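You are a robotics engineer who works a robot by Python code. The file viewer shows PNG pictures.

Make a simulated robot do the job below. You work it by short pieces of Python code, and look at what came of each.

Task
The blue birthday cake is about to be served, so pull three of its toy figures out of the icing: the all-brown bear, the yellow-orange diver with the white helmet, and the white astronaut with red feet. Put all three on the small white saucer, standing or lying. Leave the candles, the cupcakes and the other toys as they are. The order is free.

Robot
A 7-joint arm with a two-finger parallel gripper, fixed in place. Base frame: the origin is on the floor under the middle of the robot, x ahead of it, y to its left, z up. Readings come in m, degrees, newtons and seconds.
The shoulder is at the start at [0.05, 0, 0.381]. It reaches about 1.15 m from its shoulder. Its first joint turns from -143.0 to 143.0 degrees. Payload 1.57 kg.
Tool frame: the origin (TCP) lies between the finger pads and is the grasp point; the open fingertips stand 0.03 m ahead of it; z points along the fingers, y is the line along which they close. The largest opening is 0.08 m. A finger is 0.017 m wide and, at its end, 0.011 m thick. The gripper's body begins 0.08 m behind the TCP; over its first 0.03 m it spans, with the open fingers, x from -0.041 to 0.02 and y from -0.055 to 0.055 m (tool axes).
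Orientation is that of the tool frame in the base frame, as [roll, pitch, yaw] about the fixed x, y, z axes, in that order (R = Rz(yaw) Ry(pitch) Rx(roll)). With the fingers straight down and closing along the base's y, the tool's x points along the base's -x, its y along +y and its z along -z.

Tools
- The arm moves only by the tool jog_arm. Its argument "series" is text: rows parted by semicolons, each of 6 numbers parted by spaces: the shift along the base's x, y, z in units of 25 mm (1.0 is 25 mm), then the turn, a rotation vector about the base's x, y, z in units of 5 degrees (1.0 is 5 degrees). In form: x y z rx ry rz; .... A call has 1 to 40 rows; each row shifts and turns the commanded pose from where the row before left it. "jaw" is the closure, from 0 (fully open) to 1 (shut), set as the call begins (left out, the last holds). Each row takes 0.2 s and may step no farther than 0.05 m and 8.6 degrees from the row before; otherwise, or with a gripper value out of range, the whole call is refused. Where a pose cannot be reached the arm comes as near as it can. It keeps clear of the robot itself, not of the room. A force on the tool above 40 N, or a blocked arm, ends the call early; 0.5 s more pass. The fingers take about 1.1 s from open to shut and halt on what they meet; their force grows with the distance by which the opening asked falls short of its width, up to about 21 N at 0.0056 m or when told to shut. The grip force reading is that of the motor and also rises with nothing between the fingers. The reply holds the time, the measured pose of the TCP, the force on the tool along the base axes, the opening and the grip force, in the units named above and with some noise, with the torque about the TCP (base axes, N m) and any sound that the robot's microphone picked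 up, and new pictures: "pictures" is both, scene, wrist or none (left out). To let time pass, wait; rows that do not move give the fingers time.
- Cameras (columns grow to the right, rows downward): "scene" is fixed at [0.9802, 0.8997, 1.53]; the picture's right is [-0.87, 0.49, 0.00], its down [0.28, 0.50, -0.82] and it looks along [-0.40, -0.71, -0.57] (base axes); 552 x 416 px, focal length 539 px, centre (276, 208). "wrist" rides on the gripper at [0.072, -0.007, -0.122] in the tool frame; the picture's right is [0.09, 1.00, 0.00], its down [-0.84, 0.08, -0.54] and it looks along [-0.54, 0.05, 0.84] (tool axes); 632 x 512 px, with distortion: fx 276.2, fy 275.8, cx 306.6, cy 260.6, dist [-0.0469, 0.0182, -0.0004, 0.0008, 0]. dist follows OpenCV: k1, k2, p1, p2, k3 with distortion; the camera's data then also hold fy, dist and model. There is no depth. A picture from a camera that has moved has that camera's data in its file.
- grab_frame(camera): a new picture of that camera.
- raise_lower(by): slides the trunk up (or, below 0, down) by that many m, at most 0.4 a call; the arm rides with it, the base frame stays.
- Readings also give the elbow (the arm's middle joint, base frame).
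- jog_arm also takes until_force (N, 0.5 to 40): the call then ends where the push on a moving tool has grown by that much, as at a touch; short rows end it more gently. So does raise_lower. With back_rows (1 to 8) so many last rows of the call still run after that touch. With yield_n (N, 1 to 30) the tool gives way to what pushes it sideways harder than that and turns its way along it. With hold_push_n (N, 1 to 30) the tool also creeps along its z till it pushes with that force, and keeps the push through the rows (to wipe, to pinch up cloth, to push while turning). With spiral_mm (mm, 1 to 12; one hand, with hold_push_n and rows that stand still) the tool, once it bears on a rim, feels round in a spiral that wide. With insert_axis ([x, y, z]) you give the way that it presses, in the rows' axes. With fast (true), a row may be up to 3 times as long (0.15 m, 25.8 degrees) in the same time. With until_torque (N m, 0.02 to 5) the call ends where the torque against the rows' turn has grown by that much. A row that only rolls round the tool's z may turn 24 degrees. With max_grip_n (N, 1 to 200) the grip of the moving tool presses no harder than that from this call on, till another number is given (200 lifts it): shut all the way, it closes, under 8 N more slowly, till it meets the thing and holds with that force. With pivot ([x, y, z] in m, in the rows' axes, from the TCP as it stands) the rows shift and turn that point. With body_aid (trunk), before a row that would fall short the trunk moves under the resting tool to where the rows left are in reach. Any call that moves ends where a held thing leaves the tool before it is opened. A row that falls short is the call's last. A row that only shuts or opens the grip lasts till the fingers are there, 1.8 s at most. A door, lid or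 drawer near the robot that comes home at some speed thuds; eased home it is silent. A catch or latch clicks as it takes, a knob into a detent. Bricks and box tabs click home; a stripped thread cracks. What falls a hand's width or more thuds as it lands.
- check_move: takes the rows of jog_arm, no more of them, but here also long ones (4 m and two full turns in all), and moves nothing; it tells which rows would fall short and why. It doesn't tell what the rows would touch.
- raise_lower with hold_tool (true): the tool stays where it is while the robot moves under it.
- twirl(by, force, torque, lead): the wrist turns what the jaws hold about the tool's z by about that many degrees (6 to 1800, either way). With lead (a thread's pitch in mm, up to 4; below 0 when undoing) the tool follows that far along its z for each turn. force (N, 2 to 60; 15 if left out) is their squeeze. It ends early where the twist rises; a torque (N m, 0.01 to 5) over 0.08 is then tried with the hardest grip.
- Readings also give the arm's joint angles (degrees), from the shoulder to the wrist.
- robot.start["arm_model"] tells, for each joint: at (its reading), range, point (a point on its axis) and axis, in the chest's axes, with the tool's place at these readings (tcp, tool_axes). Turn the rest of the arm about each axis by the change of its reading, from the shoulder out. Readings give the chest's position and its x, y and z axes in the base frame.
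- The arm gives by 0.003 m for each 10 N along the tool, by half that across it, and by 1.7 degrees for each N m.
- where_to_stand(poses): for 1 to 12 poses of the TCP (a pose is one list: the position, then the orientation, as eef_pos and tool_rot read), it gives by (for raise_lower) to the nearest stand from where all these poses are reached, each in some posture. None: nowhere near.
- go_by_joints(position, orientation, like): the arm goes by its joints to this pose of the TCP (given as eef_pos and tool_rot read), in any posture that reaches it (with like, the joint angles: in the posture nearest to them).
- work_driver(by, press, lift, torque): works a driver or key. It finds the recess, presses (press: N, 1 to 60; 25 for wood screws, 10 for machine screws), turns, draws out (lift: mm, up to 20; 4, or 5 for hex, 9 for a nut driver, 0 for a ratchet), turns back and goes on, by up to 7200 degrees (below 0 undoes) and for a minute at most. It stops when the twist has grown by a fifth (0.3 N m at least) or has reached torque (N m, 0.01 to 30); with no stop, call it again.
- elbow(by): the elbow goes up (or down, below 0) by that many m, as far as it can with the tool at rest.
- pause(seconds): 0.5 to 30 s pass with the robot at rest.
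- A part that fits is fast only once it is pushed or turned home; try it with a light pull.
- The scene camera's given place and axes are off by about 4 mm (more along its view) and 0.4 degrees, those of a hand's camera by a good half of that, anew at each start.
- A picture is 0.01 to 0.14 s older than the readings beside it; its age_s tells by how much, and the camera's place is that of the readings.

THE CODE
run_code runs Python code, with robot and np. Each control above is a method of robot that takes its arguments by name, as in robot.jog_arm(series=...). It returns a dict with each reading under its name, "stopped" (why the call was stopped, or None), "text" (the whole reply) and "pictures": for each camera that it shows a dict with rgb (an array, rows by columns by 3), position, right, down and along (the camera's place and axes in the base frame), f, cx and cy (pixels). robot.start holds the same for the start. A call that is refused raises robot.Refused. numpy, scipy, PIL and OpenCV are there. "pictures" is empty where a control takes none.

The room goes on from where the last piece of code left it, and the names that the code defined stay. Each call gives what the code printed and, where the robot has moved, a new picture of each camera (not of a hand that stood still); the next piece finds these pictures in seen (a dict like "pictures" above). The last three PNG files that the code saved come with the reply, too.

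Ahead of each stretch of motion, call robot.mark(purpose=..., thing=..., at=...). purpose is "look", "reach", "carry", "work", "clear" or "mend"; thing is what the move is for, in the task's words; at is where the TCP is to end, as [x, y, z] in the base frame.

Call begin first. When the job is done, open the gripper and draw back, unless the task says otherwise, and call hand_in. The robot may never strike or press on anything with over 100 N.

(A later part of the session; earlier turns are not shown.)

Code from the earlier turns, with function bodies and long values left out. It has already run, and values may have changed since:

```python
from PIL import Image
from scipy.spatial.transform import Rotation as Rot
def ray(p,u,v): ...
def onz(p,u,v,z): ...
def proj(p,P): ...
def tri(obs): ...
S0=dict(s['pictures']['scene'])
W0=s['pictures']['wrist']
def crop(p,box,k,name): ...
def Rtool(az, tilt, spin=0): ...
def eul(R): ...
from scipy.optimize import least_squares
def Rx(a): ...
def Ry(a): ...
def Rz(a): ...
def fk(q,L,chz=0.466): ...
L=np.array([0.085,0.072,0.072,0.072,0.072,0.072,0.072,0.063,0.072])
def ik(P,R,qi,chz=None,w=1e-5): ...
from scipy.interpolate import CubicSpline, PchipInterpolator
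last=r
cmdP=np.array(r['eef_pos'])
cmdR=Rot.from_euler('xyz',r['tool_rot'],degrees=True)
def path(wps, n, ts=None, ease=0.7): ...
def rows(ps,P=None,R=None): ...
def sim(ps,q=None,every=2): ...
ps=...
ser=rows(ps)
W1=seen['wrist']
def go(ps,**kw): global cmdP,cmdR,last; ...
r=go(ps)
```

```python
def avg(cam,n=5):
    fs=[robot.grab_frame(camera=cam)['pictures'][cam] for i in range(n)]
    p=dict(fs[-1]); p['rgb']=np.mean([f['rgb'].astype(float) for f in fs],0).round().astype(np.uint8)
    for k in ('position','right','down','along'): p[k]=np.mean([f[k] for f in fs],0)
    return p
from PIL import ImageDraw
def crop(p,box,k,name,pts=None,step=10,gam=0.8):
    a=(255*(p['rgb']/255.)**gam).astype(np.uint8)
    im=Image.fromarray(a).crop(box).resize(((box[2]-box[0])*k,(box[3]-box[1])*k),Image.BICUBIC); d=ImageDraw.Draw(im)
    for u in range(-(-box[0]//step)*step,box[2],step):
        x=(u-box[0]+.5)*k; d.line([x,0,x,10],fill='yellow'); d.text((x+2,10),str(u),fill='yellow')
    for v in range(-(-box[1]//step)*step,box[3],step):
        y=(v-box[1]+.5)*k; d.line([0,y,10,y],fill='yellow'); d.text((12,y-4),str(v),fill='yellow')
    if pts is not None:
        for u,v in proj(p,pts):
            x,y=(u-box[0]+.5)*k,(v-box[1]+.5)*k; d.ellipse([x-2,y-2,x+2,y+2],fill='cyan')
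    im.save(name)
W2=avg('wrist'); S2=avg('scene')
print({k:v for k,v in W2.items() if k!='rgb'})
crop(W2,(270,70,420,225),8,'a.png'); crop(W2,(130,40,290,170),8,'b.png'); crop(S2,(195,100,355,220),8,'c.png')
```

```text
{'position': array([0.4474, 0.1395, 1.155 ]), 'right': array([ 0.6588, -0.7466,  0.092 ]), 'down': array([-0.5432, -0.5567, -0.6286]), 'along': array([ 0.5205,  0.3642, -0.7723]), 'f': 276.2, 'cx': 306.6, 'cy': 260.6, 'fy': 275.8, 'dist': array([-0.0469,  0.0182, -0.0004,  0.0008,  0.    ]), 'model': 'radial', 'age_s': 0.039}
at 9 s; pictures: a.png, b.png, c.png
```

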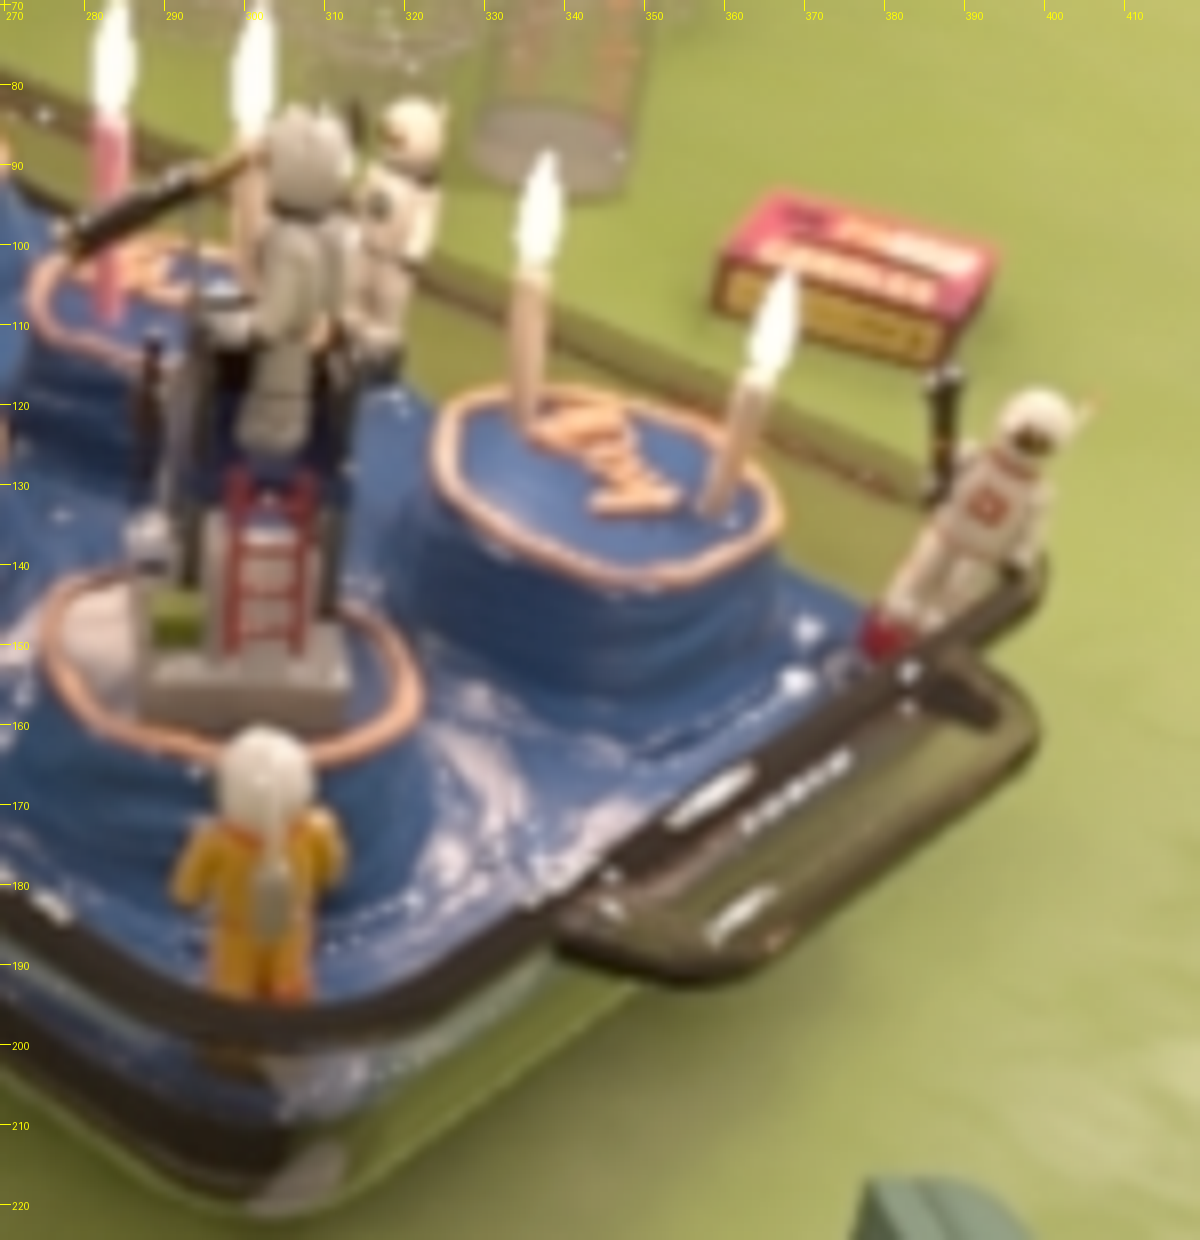

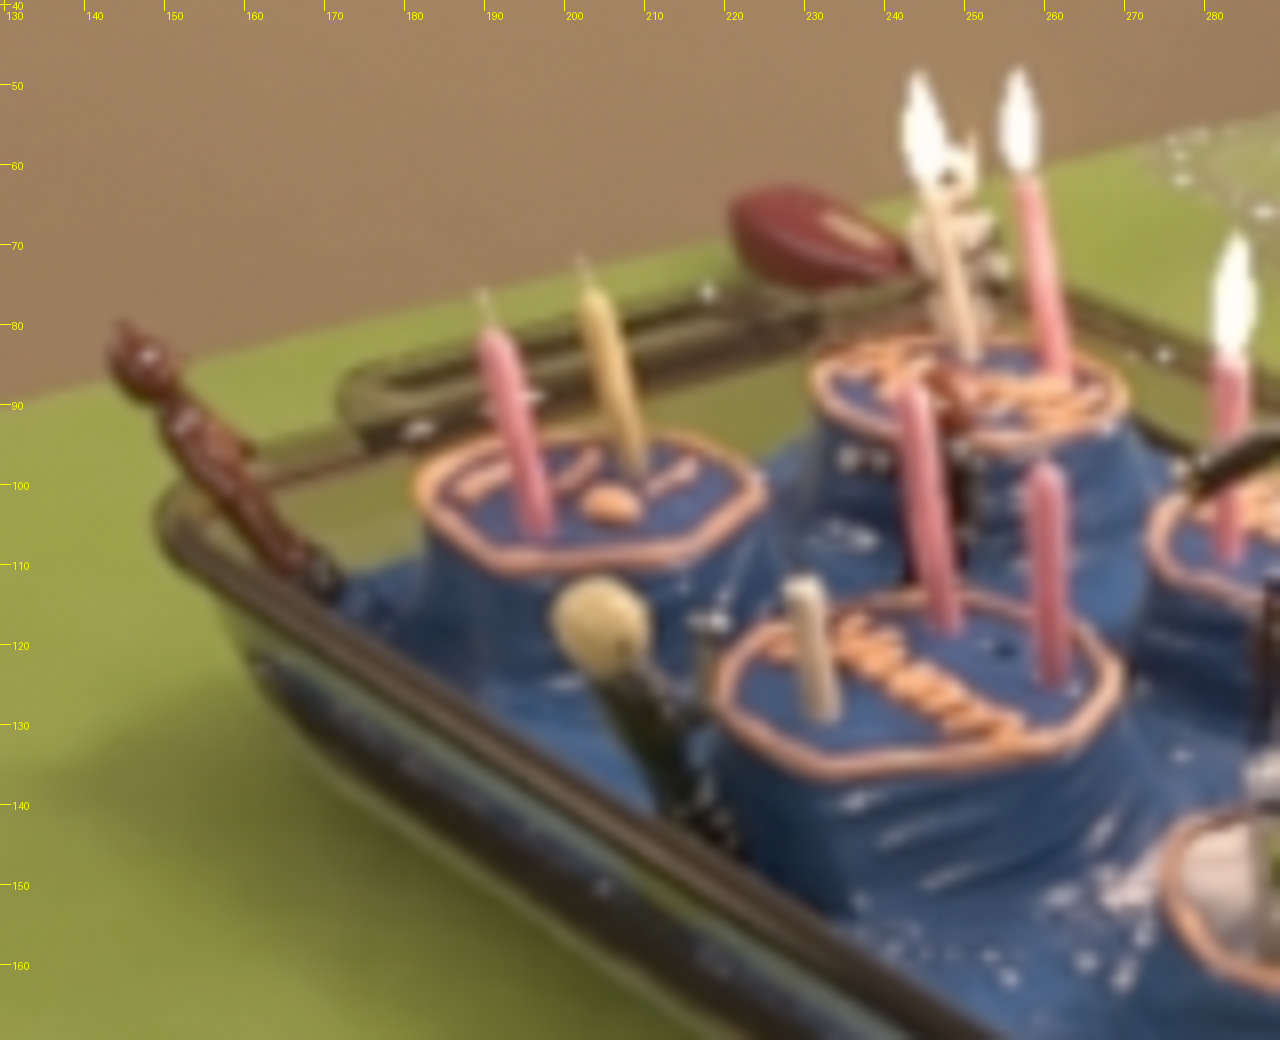

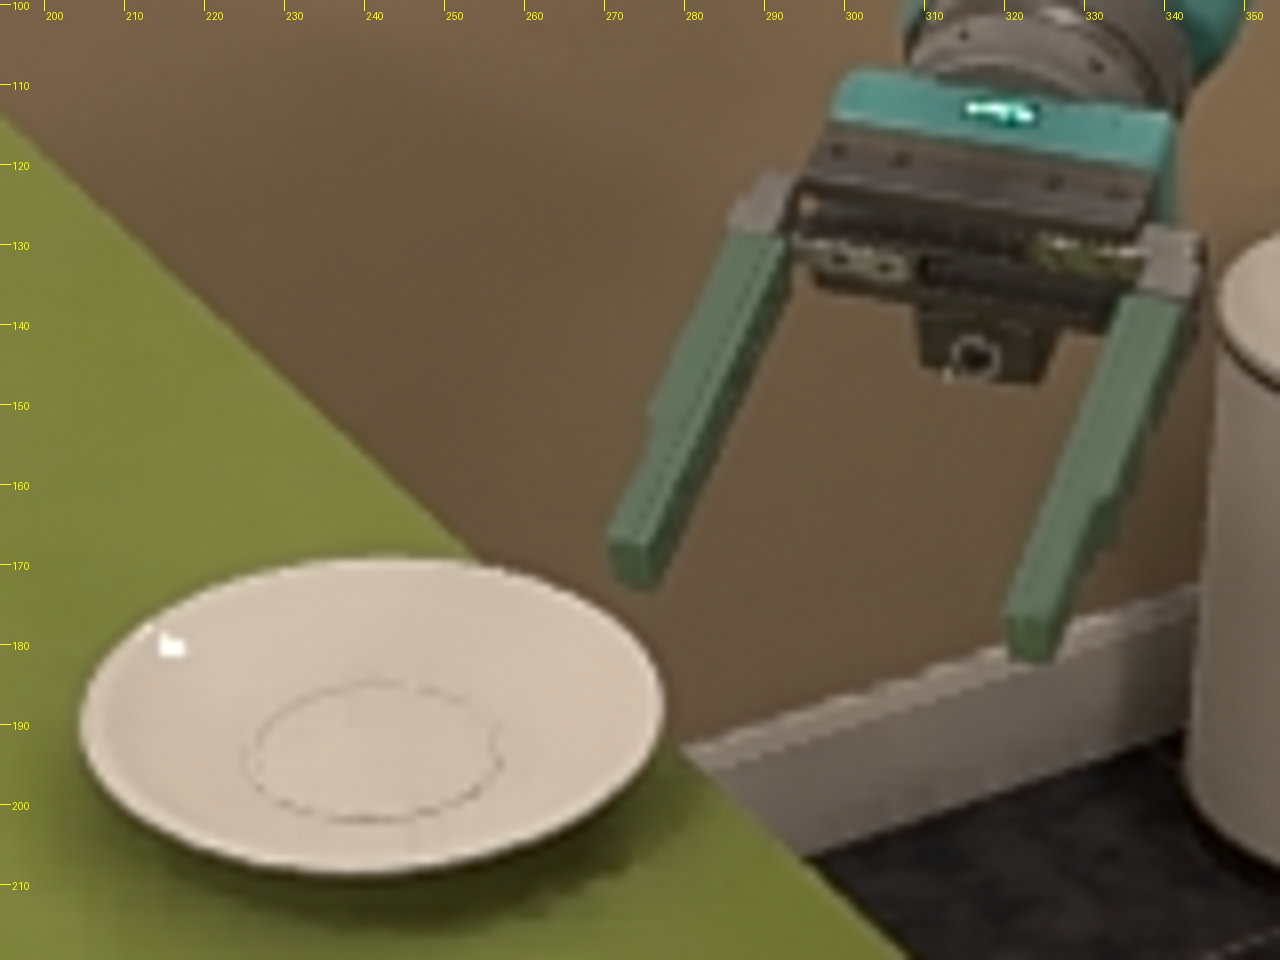

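```python
C=dict(dhead=((271.8,244.4),(302.6,167.0)),thead=((251.8,251.8),(307.9,89.1)),ahead=((157.4,279.0),(399.1,122.6)),abase=((166.1,302.7),(381.1,149.5)),
c1base=((186.8,304.5),(358.5,133.3)),c1tip=((183.4,278.4),(368.3,103.3)),c2base=((199.5,322.7),(335.4,122.6)),bhead=((398.4,373.8),(147.4,85.1)),bbase=((382,394.5),(168.3,111.4)),
blond=((332.7,303.1),(204.6,117.6)),short=((309.3,312.5),(230.1,112.6)),torch=((167,279.8),(387.4,116.3)),aant=((151.9,273.9),(406.3,119.9)),dbase=((268.5,268.5),(300.5,200)),boom=((271.6,268),(278.5,100)))
X={}
for n,(a,b) in C.items():
    X[n],e=tri([(S0,*a),(W2,*b)]); print(n,X[n],e)
def toolpose(r): return np.array(r['eef_pos']),Rot.from_euler('xyz',r['tool_rot'],degrees=True)
P2,R2=toolpose(last)
print(proj(S2,P2+R2.apply([[0,.0455,.03],[0,-.0455,.03]])))
tips=P2+R2.apply([[x,y,.03] for x in(-.0085,.0085) for y in (-.051,-.04,.04,.051)])
crop(W2,(195,185,425,265),6,'a.png',tips); crop(S2,(260,150,340,195),14,'b.png',tips);crop(W2,(380,320,632,512),5,'c.png')
```

```text
dhead [0.6536 0.3082 0.9884] [0.0011, 0.0011]
thead [0.7165 0.3622 1.0377] [0.0013, 0.0013]
ahead [0.841  0.294  0.9895] [0.0032, 0.0032]
abase [0.8358 0.3046 0.946 ] [0.0019, 0.0019]
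c1base [0.8156 0.3398 0.9636] [0.0029, 0.0029]
c1tip [0.8133 0.3341 1.0091] [0.0023, 0.0023]
c2base [0.8139 0.383  0.9643] [0.0029, 0.0029]
bhead [0.6411 0.6053 0.989 ] [0.0006, 0.0006]
bbase [0.6568 0.5979 0.95  ] [0.0008, 0.0008]
blond [0.6428 0.4665 0.9891] [0.0004, 0.0004]
short [0.6801 0.4634 0.9868] [0.0001, 0.0001]
torch [0.831  0.3095 0.9954] [0.003, 0.003]
aant [0.8456 0.2863 0.9952] [0.0026, 0.0026]
dbase [0.6591 0.3094 0.9401] [0.0004, 0.0004]
boom [0.6992 0.391  1.021 ] [0.0004, 0.0004]
[[274.0369 167.5904]
 [323.2046 177.1872]]
at 9 s; pictures: a.png, b.png, c.png
```

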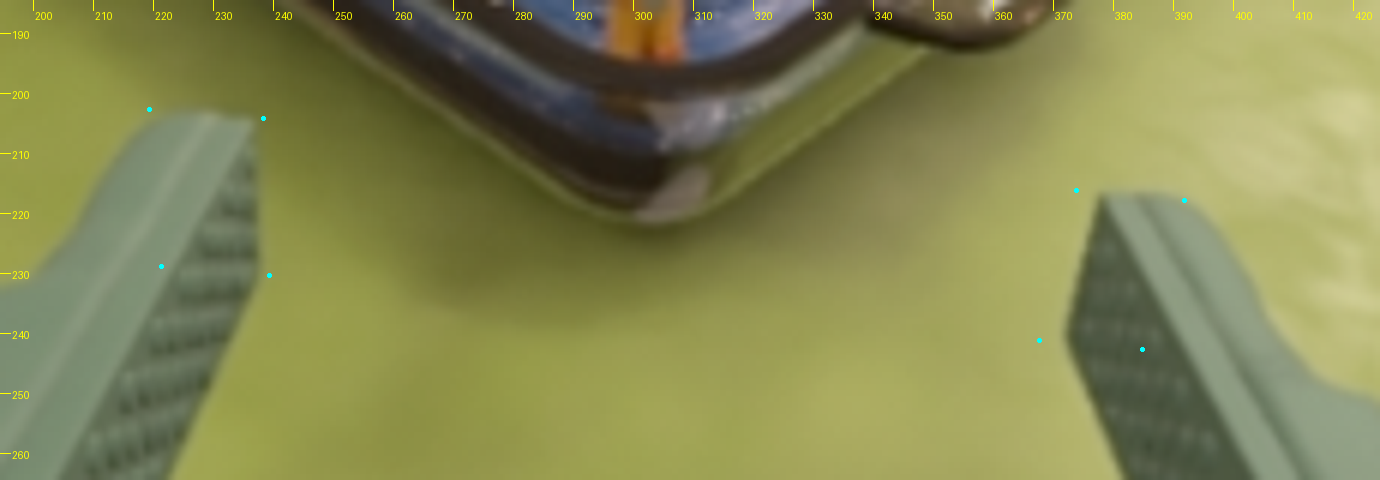

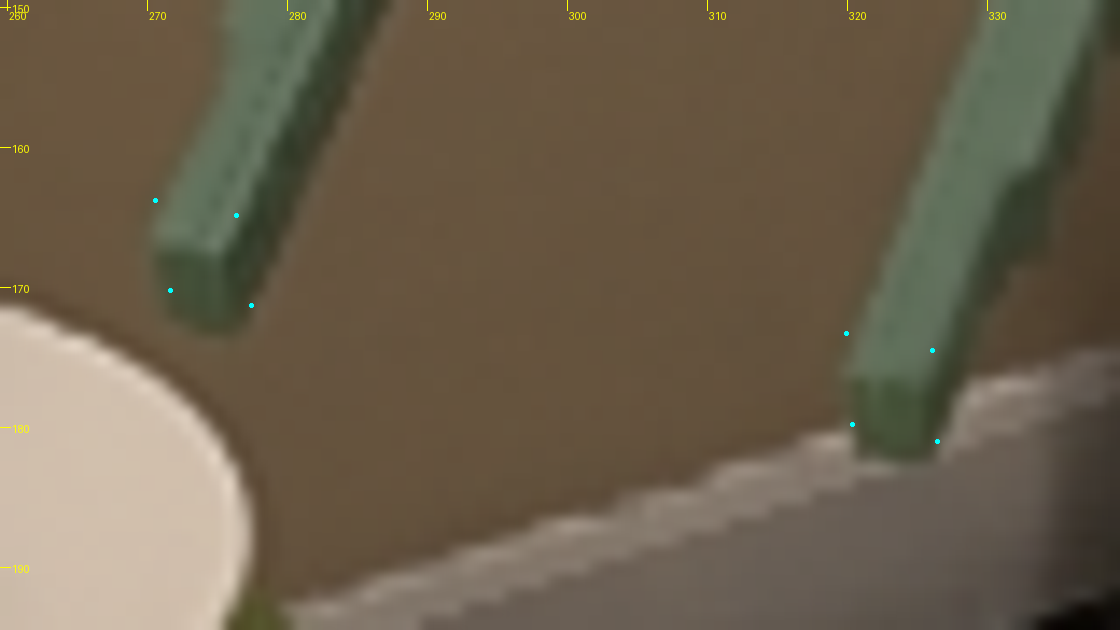

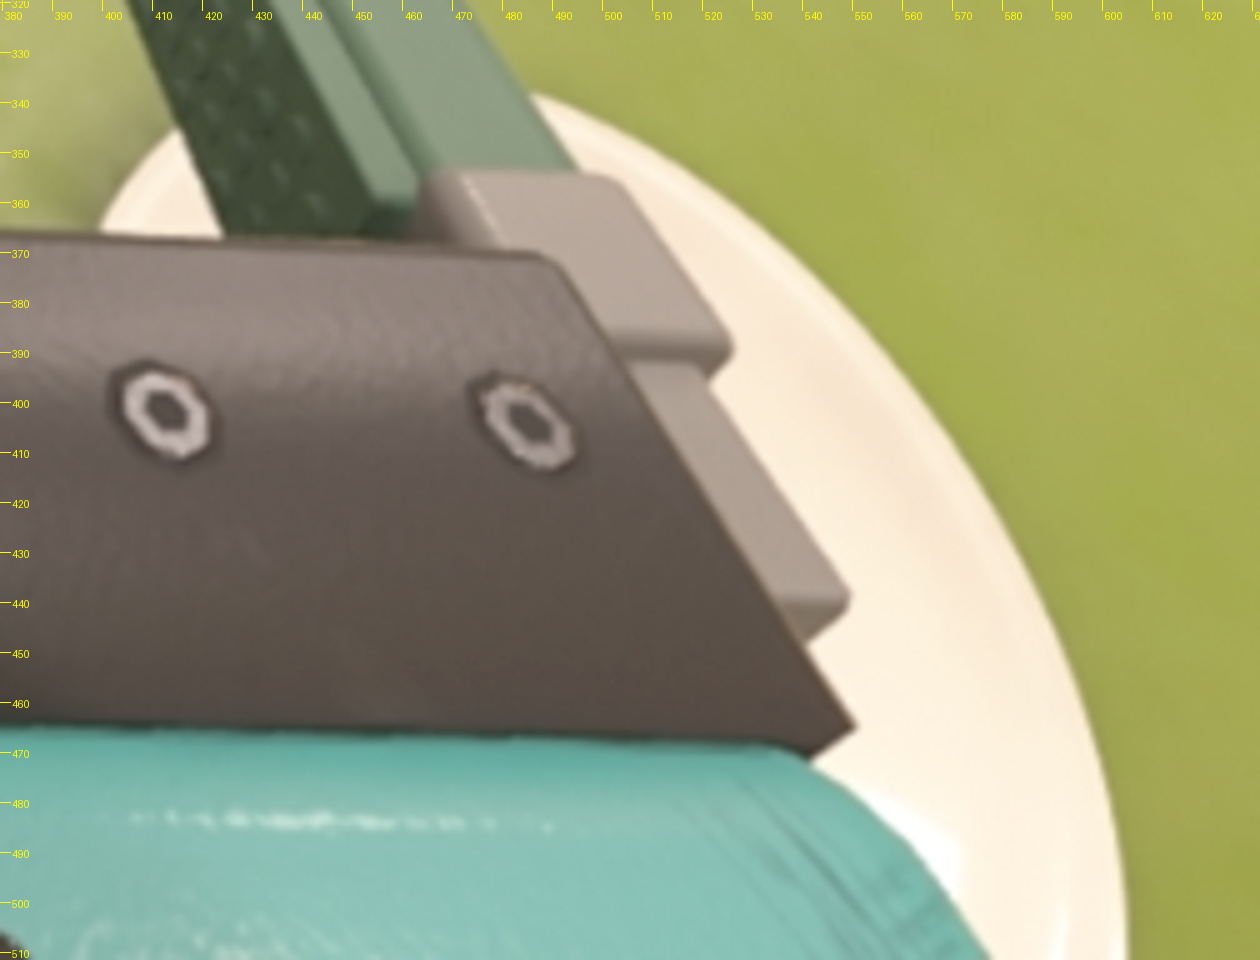

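```python
def corr(p,d):
    # d: shift and turn in the camera's own axes
    A=np.stack([p['right'],p['down'],p['along']],1); U,_,Vt=np.linalg.svd(A); A=U@Vt
    q=dict(p); q['position']=p['position']+A@d[:3]; B=A@Rot.from_rotvec(d[3:]).as_matrix()
    q['right'],q['down'],q['along']=B.T; return q
views={'S':S0,'W2':W2}
obs={n:[('S',*a),('W2',*b)] for n,(a,b) in C.items() if n not in('dbase','abase')}
rimS=[(195+x/8-.5,100+y/8-.5) for x,y in [(80,722),(150,618),(250,574),(385,555),(520,571),(610,620),(665,705),(620,793),(500,856),(350,876),(200,848),(115,792)]]
rimW=[(380+x/5-.5,320+y/5-.5) for x,y in [(101,226),(135,168),(175,131),(535,91),(700,176),(850,312),(1000,507),(1090,700),(1128,920)]]
rims=[('S',rimS),('W2',rimW)]
known=[('S',P2+R2.apply([0,.0465,.03]),273.6,170.3),('S',P2+R2.apply([0,-.0465,.03]),323.2,179.5)]
def bundle():
    global dS,dW,X,sau
    names=list(obs)
    x0=np.r_[np.zeros(12),0.041,0.03,[0.578,0.045,0.92,0.075],np.concatenate([tri([(views[v],a,b) for v,a,b in obs[n]])[0] for n in names])]
    def f(x):
        V={k:corr(p,x[:6] if k[0]=='S' else x[6:12]) for k,p in views.items()}
        e=[x[:3]/[.003,.003,.006],x[3:6]/np.radians(.35),x[6:9]/[.0018,.0018,.003],x[9:12]/np.radians(.22),[(x[12]-.0405)/.001,(x[13]-.03)/.0007]]
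        g=x[12]
        e.append((proj(V['W2'],P2+R2.apply([[.0085,-g,x[13]],[-.0085,-g,x[13]],[.0085,g,x[13]],[-.0085,g,x[13]]]))-[[237.3,204.2],[238,230.5],[378,216.7],[372.3,241]]).ravel()/1.0)
        for v,P,a,b in known: e.append((proj(V[v],P)[0]-[a,b])/0.6)
        for v,l in rims: e.append([(np.linalg.norm(onz(V[v],a,b,x[16])[:2]-x[14:16])-x[17])/.001 for a,b in l])
        for i,n in enumerate(names):
            for v,a,b in obs[n]: e.append((proj(V[v],x[18+3*i:21+3*i])[0]-[a,b])/0.6)
        return np.concatenate(e)
    r=least_squares(f,x0,x_scale=0.001,loss='soft_l1',max_nfev=12); x=r.x
    dS,dW,sau=x[:6],x[6:12],x[14:18]
    print('cost',r.cost,'dS',dS,'dW',dW,'gap',x[12:14],'saucer',sau)
    for i,n in enumerate(names): X[n]=x[18+3*i:21+3*i]; print(n,X[n])
bundle()
Sc=corr(S0,dS); W2c=corr(W2,dW)
for n in ('dbase','abase'):
    X[n],e=tri([(Sc,*C[n][0]),(W2c,*C[n][1])]); print(n,X[n],e)
for z in (.89,.9,.91,.92):
    print(z,'edge S',onz(Sc,306,218,z),onz(Sc,517,415,z),'W',onz(W2c,23,116,z),onz(W2c,256,357,z),'well',onz(Sc,241,193.3,z))
```

```text
cost 10.960433646551024 dS [ 0.0009 -0.003  -0.0044  0.0012 -0.0009  0.0032] dW [-0.0004 -0.0005  0.0022 -0.001  -0.0034  0.0031] gap [0.0411 0.03  ] saucer [0.5775 0.0427 0.9291 0.0762]
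dhead [0.651  0.3059 0.9902]
thead [0.7135 0.3591 1.0384]
ahead [0.8393 0.2923 0.9903]
c1base [0.8138 0.338  0.9644]
c1tip [0.8113 0.332  1.0096]
c2base [0.812  0.3811 0.965 ]
bhead [0.6398 0.6036 0.9895]
bbase [0.6552 0.5964 0.9505]
blond [0.6407 0.464  0.9901]
short [0.678  0.4608 0.9876]
torch [0.8291 0.3077 0.9962]
aant [0.8439 0.2847 0.9958]
boom [0.6964 0.3878 1.0217]
dbase [0.657  0.3076 0.9422] [0.0018, 0.0018]
abase [0.8341 0.303  0.947 ] [0.0009, 0.0009]
0.89 edge S [0.488  0.1557 0.89  ] [0.4835 0.6809 0.89  ] W [0.5054 0.8711 0.89  ] [0.5016 0.2214 0.89  ] well [0.5619 0.0072 0.89  ]
0.9 edge S [0.4957 0.1672 0.9   ] [0.4912 0.6843 0.9   ] W [0.5032 0.8434 0.9   ] [0.4996 0.2183 0.9   ] well [0.5684 0.0211 0.9   ]
0.91 edge S [0.5033 0.1788 0.91  ] [0.4989 0.6877 0.91  ] W [0.5011 0.8156 0.91  ] [0.4976 0.2153 0.91  ] well [0.5748 0.0349 0.91  ]
0.92 edge S [0.5109 0.1904 0.92  ] [0.5066 0.6912 0.92  ] W [0.4989 0.7879 0.92  ] [0.4956 0.2122 0.92  ] well [0.5813 0.0488 0.92  ]
at 9 s; pictures: none, as the robot has not moved
```

```python
hl,e1=tri([(Sc,276.3,258.1),(W2c,292.6,182.6)]);hr,e2=tri([(Sc,264.1,255.9),(W2c,310.8,180.1)]);print(hl,e1,hr,e2,np.degrees(np.arctan2(*(hl-hr)[[1,0]]))-90,np.linalg.norm(hl-hr))
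for z in (.95,.955,.96,.965,.97):
    print(z,'rim S',onz(Sc,300,275,z),onz(Sc,380,358,z),'W',onz(W2c,160,111,z),onz(W2c,270,184,z))
print('tower cupcake',[onz(W2c,u,v,0.965) for u,v in [(275,149),(303,164),(322,155)]])
Rg=Rtool(45,70,180); G=np.array([0.6535,0.308,0.978]); Pg=G-Rg.apply([0,0,0.016]); Ppre=Pg-Rg.apply([0,0,0.045])+[0,0,0.004]
print(Pg,Ppre)
ps=path([[*cmdP,40,72,180],[*Ppre,45,70,180]],9)
q=sim(ps,every=4); sim([(Pg,Rg),(Pg+[-0.008,-0.006,0.05],Rg)],q)
print(robot.check_move(series=rows(ps+[(Pg,Rg),(Pg+[-0.008,-0.006,0.05],Rg)]))['text'])
```

```text
[0.6479 0.3154 0.967 ] [0.0005, 0.0005] [0.664  0.3028 0.9694] [0.0001, 0.0001] 52.08654961326431 0.020599382595206144
0.95 rim S [0.6259 0.353  0.95  ] [0.6199 0.5494 0.95  ] W [0.6477 0.6059 0.95  ] [0.6429 0.348  0.95  ]
0.955 rim S [0.629  0.3577 0.955 ] [0.6229 0.5524 0.955 ] W [0.6428 0.5945 0.955 ] [0.6381 0.3429 0.955 ]
0.96 rim S [0.632  0.3624 0.96  ] [0.626  0.5554 0.96  ] W [0.6379 0.5831 0.96  ] [0.6333 0.3378 0.96  ]
0.965 rim S [0.635  0.3671 0.965 ] [0.6291 0.5584 0.965 ] W [0.633  0.5716 0.965 ] [0.6285 0.3327 0.965 ]
0.97 rim S [0.6381 0.3718 0.97  ] [0.6322 0.5614 0.97  ] W [0.6281 0.5602 0.97  ] [0.6238 0.3276 0.97  ]
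tower cupcake [array([0.686 , 0.3835, 0.965 ]), array([0.6875, 0.3356, 0.965 ]), array([0.7225, 0.3336, 0.965 ])]
[0.6429 0.2974 0.9835] [0.613  0.2675 1.0029]
0 [0.53   0.1992 1.0473] tip [0.5518 0.2176 1.038 ] cam [0.4541 0.144  1.1537] [ -2.  -4.  -1.  22.  55.  16. 125.] 0.0
4 [0.5756 0.2367 1.0229] tip [0.5963 0.2559 1.0131] cam [0.5036 0.1794 1.1309] [ -5.  -1.  -2.  21.  57.  15. 123.] 0.0
8 [0.613  0.2675 1.0029] tip [0.6329 0.2874 0.9926] cam [0.5444 0.2088 1.1122] [ -7.   1.  -2.  20.  58.  15. 123.] 0.0
0 [0.6429 0.2974 0.9835] tip [0.6628 0.3173 0.9732] cam [0.5743 0.2387 1.0929] [ -9.   3.  -3.  19.  59.  14. 123.] 0.0
1 [0.6349 0.2914 1.0335] tip [0.6548 0.3113 1.0232] cam [0.5663 0.2327 1.1429] [ -6.   3.  -4.  16.  55.  16. 133.] 0.0
rows 11 max step 0.0510 m 0.81 deg
every row is in reach
at 9 s; pictures: scene, wrist
```

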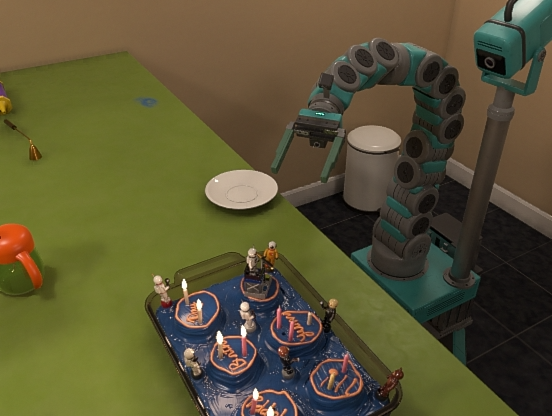

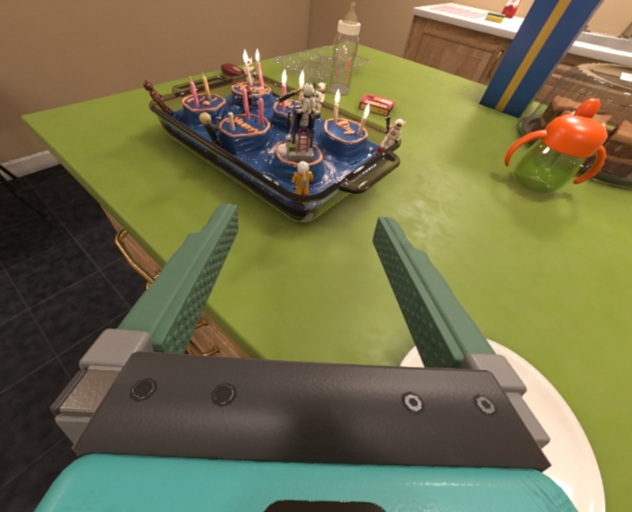

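```python
Rg=Rtool(50,70,180); Pg=G-Rg.apply([0,0,0.016]); Ppre=Pg-Rg.apply([0,0,0.042])+[0,0,0.002]
robot.mark(purpose='reach',thing='yellow-orange diver with the white helmet',at=Pg.tolist())
ps=path([[*cmdP,40,72,180],[*Ppre,50,70,180]],9)
r=go(ps,jaw=0.48)
W3=avg('wrist'); S3=avg('scene'); P3,R3=toolpose(r)
w=r['width']/2+.001
tips=P3+R3.apply([[x,y,.03] for x in(-.0085,.0085) for y in (-w,w)])
crop(corr(W3,dW),(250,150,370,270),9,'a.png',np.vstack([tips,X['dhead'],hl,hr,G]))
crop(corr(S3,dS),(235,205,315,285),13,'b.png',np.vstack([tips,X['dhead'],hl,hr,G]))
crop(corr(W3,dW),(340,50,520,200),7,'c.png',np.vstack([X['ahead'],X['abase'],X['c1base'],X['c1tip']]))
```

```text
rows 9 max step 0.0191 m 1.52 deg
t: 11.0
eef_pos: [0.6178, 0.2659, 1.0013]
tool_rot: [-179.3, -69.8, 49.3]
force: [-0.1, -0.1, 0.4]
moment: [-0.02, 0.0, -0.02]
width: 0.0421
gripper_force: 0.1
joint angles: [-7.5, 2.3, -0.1, 18.9, 56.1, 16.7, 119.3]
elbow: [0.2304, 0.0263, 1.076]
joints allow a turn about the tool's z of: [50.0, -340.0]
trunk travel left (down, up): [-0.206, 0.004]
chest position: [0.0004, 0.0009, 0.5695]
chest axes: [[1.0, 0.0, -0.0011], [0.0, 1.0, -0.0014], [0.0011, 0.0014, 1.0]]
err [-0.0007 -0.0003  0.0015] [ 0.0033  0.3128 -0.0426]
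at 11 s; pictures: scene, wrist, a.png, b.png, c.png
```

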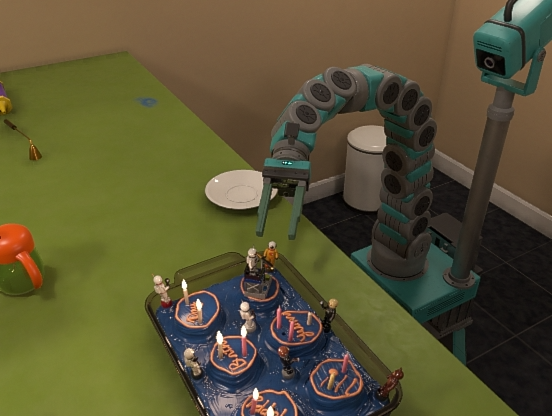

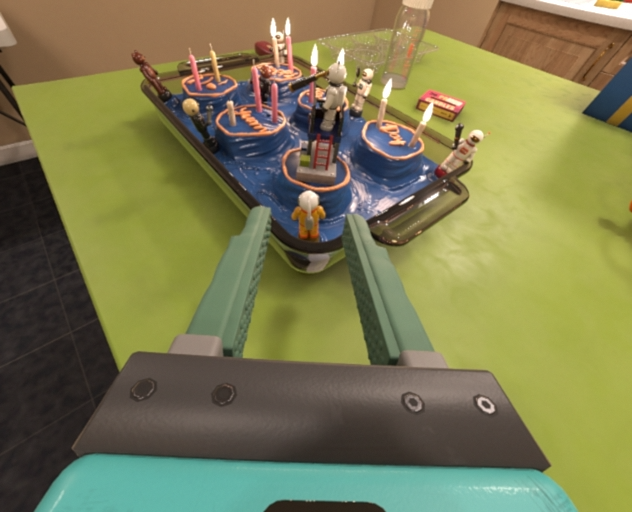

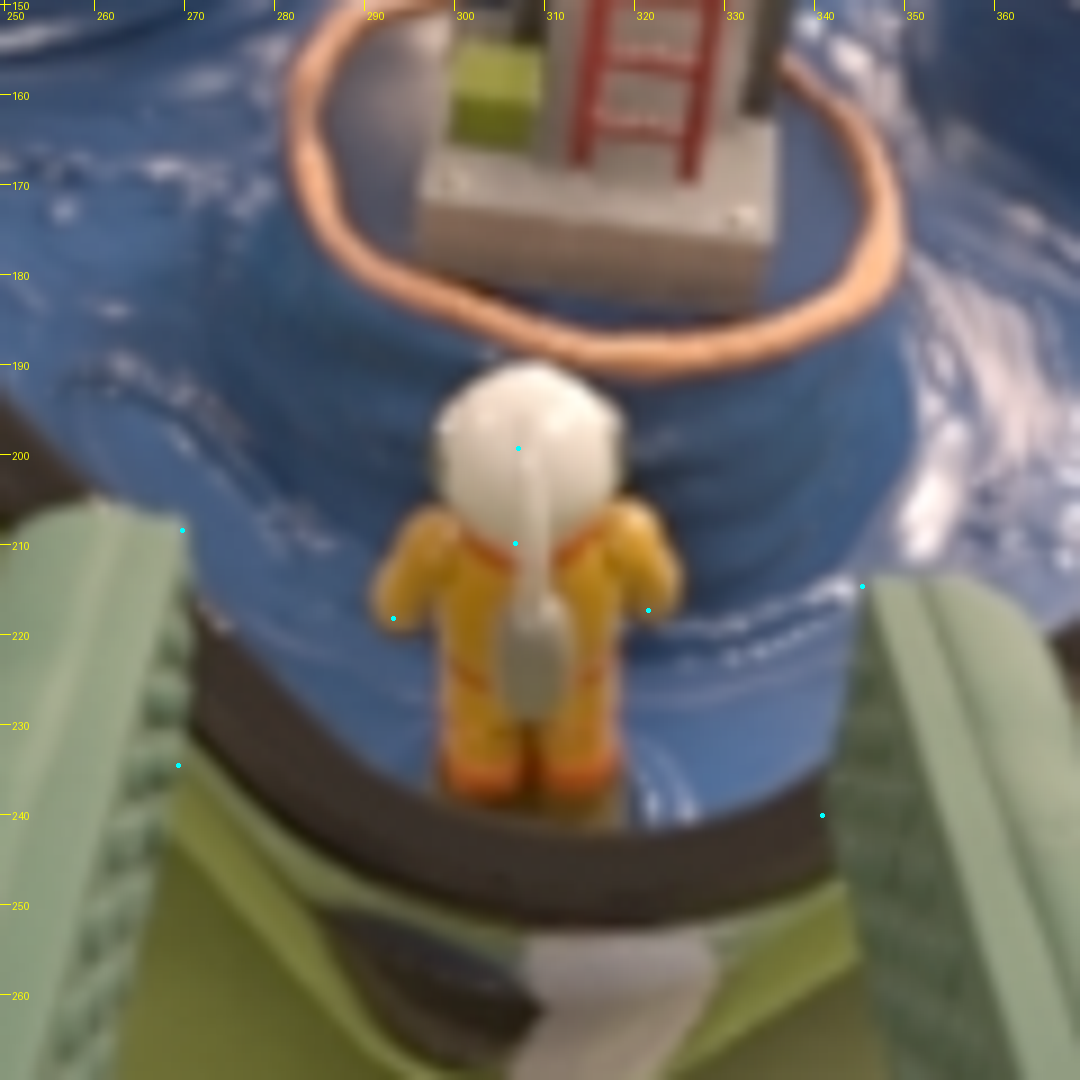

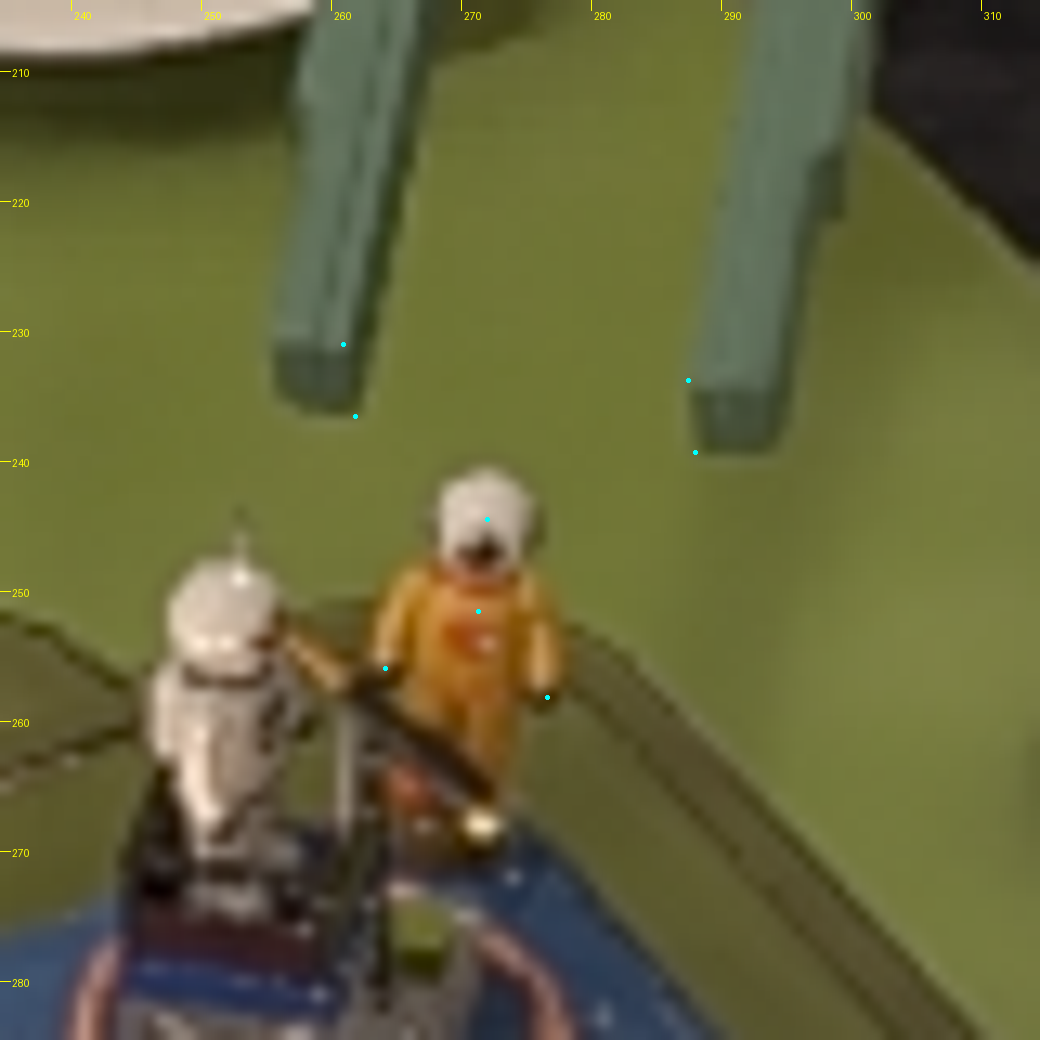

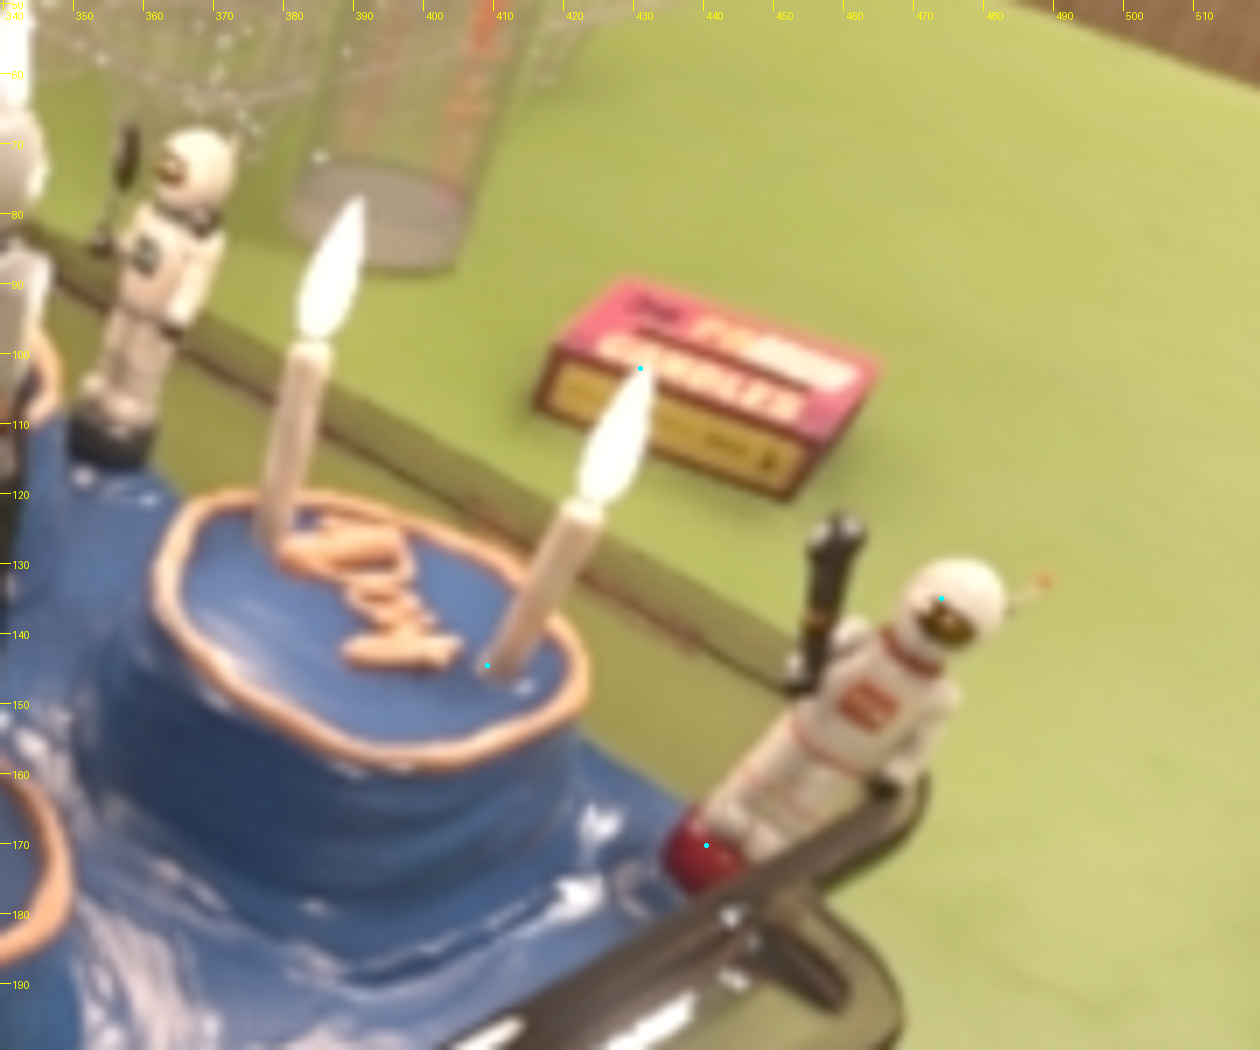

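```python
views['W3']=W3
for n,uv in dict(dhead=(308.5,200.0),ahead=(475.6,136.2),c1base=(410.2,144.9),c2base=(378.4,126.6),torch=(459.5,125.5),aant=(488.6,132.4)).items(): obs[n].append(('W3',*uv))
known+=[('S',P3+R3.apply([0,.0272,.03]),258.8,233.6),('S',P3+R3.apply([0,-.0272,.03]),290.9,236.8)]
bundle()
Sc=corr(S0,dS); W2c=corr(W2,dW); W3c=corr(W3,dW)
db,e=tri([(Sc,268.8,266.5),(W3c,308.4,234)]);print(db,e)
ax=X['dhead']-db; print(np.linalg.norm(ax)); ax/=np.linalg.norm(ax); print(ax,np.degrees(np.arccos(ax[2])), Rg.inv().apply(ax))
for a,b in [((275.6,250),(297.5,209.5)),((266,249.3),(319.5,208.3)),((276.7,254.3),(294,216.5)),((264.3,253.3),(322.3,214.5))]:
    x,e=tri([(Sc,*a),(W3c,*b)]); print(x,e,Rg.inv().apply(x-Pg))
crop(W3c,(120,35,230,125),11,'a.png',np.vstack([X['bhead'],X['bbase']]))
```

```text
cost 14.324982105568992 dS [-0.0002 -0.0028 -0.001   0.0016 -0.      0.0075] dW [-0.0012 -0.0009  0.0033 -0.0025  0.0009  0.0042] gap [0.0408 0.03  ] saucer [0.5772 0.043  0.9297 0.076 ]
dhead [0.6513 0.305  0.9901]
thead [0.7134 0.3579 1.038 ]
ahead [0.8386 0.2903 0.9901]
c1base [0.8135 0.3363 0.9645]
c1tip [0.8108 0.3304 1.0095]
c2base [0.8117 0.3792 0.9648]
bhead [0.6409 0.6016 0.9886]
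bbase [0.6563 0.5944 0.9497]
blond [0.6414 0.4625 0.9895]
short [0.6785 0.4592 0.9871]
torch [0.8286 0.3053 0.9959]
aant [0.8432 0.283  0.9959]
boom [0.6965 0.3865 1.0213]
[0.6591 0.3085 0.9494] [0.0004, 0.0004]
0.04157076138980623
[-0.1868 -0.0838  0.9788] 11.815562254737799 [ 0.8568 -0.0893 -0.5079]
[0.6471 0.3098 0.9803] [0.0001, 0.0001] [ 0.0012 -0.0061  0.0126]
[0.6599 0.3016 0.9812] [0.0004, 0.0004] [0.0027 0.009  0.0142]
[0.6462 0.312  0.9725] [0.0002, 0.0002] [-0.0058 -0.0081  0.0163]
[0.6632 0.3013 0.9739] [0.0003, 0.0003] [-0.0035  0.0117  0.0184]
at 11 s; pictures: a.png
```

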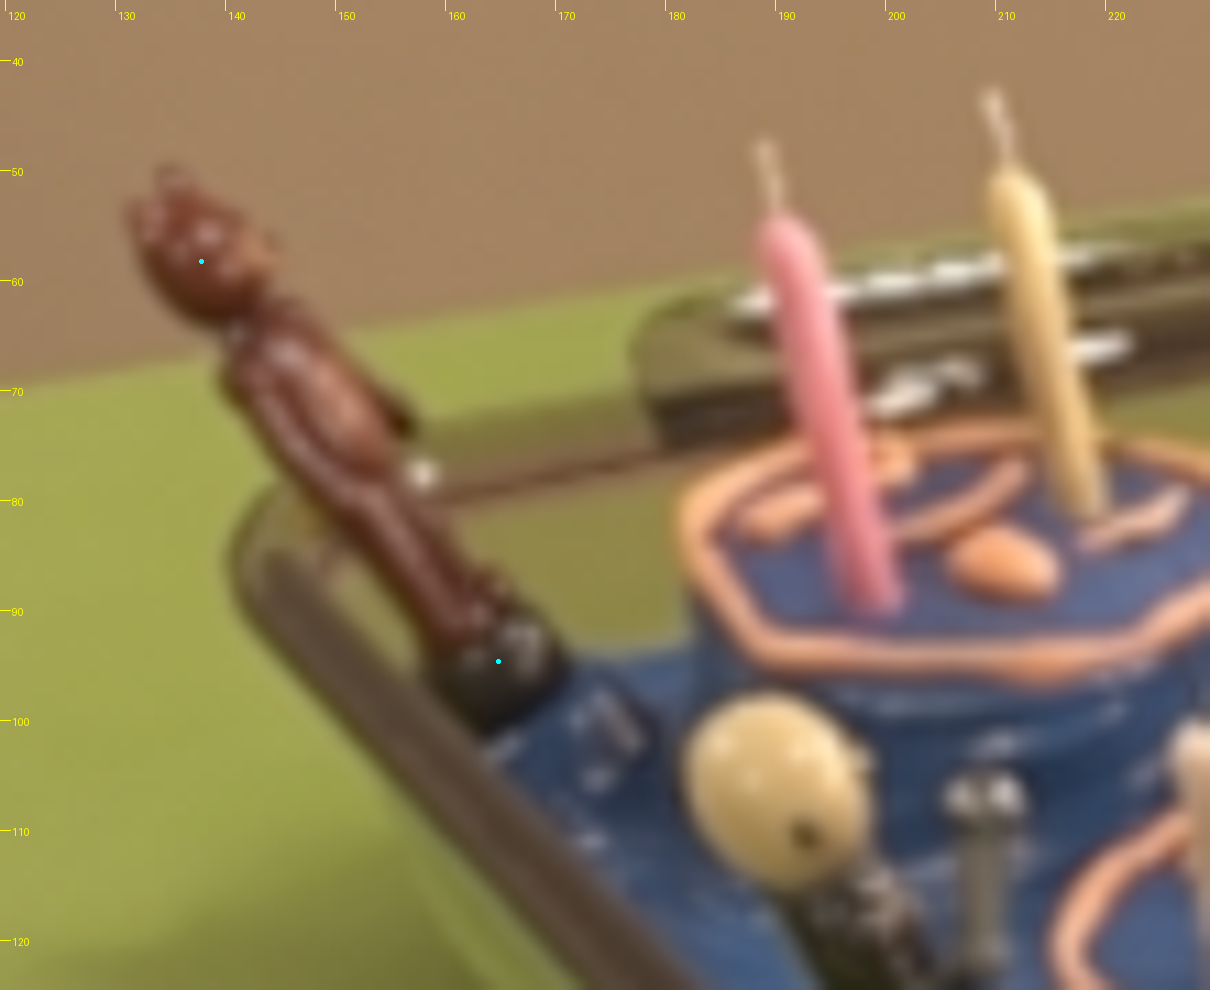

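```python
crop(Sc,(265,240,410,400),7,'a.png'); crop(W3c,(130,60,290,250),6,'b.png'); crop(W3c,(350,140,490,260),8,'c.png')
```

```text
at 11 s; pictures: a.png, b.png, c.png
```

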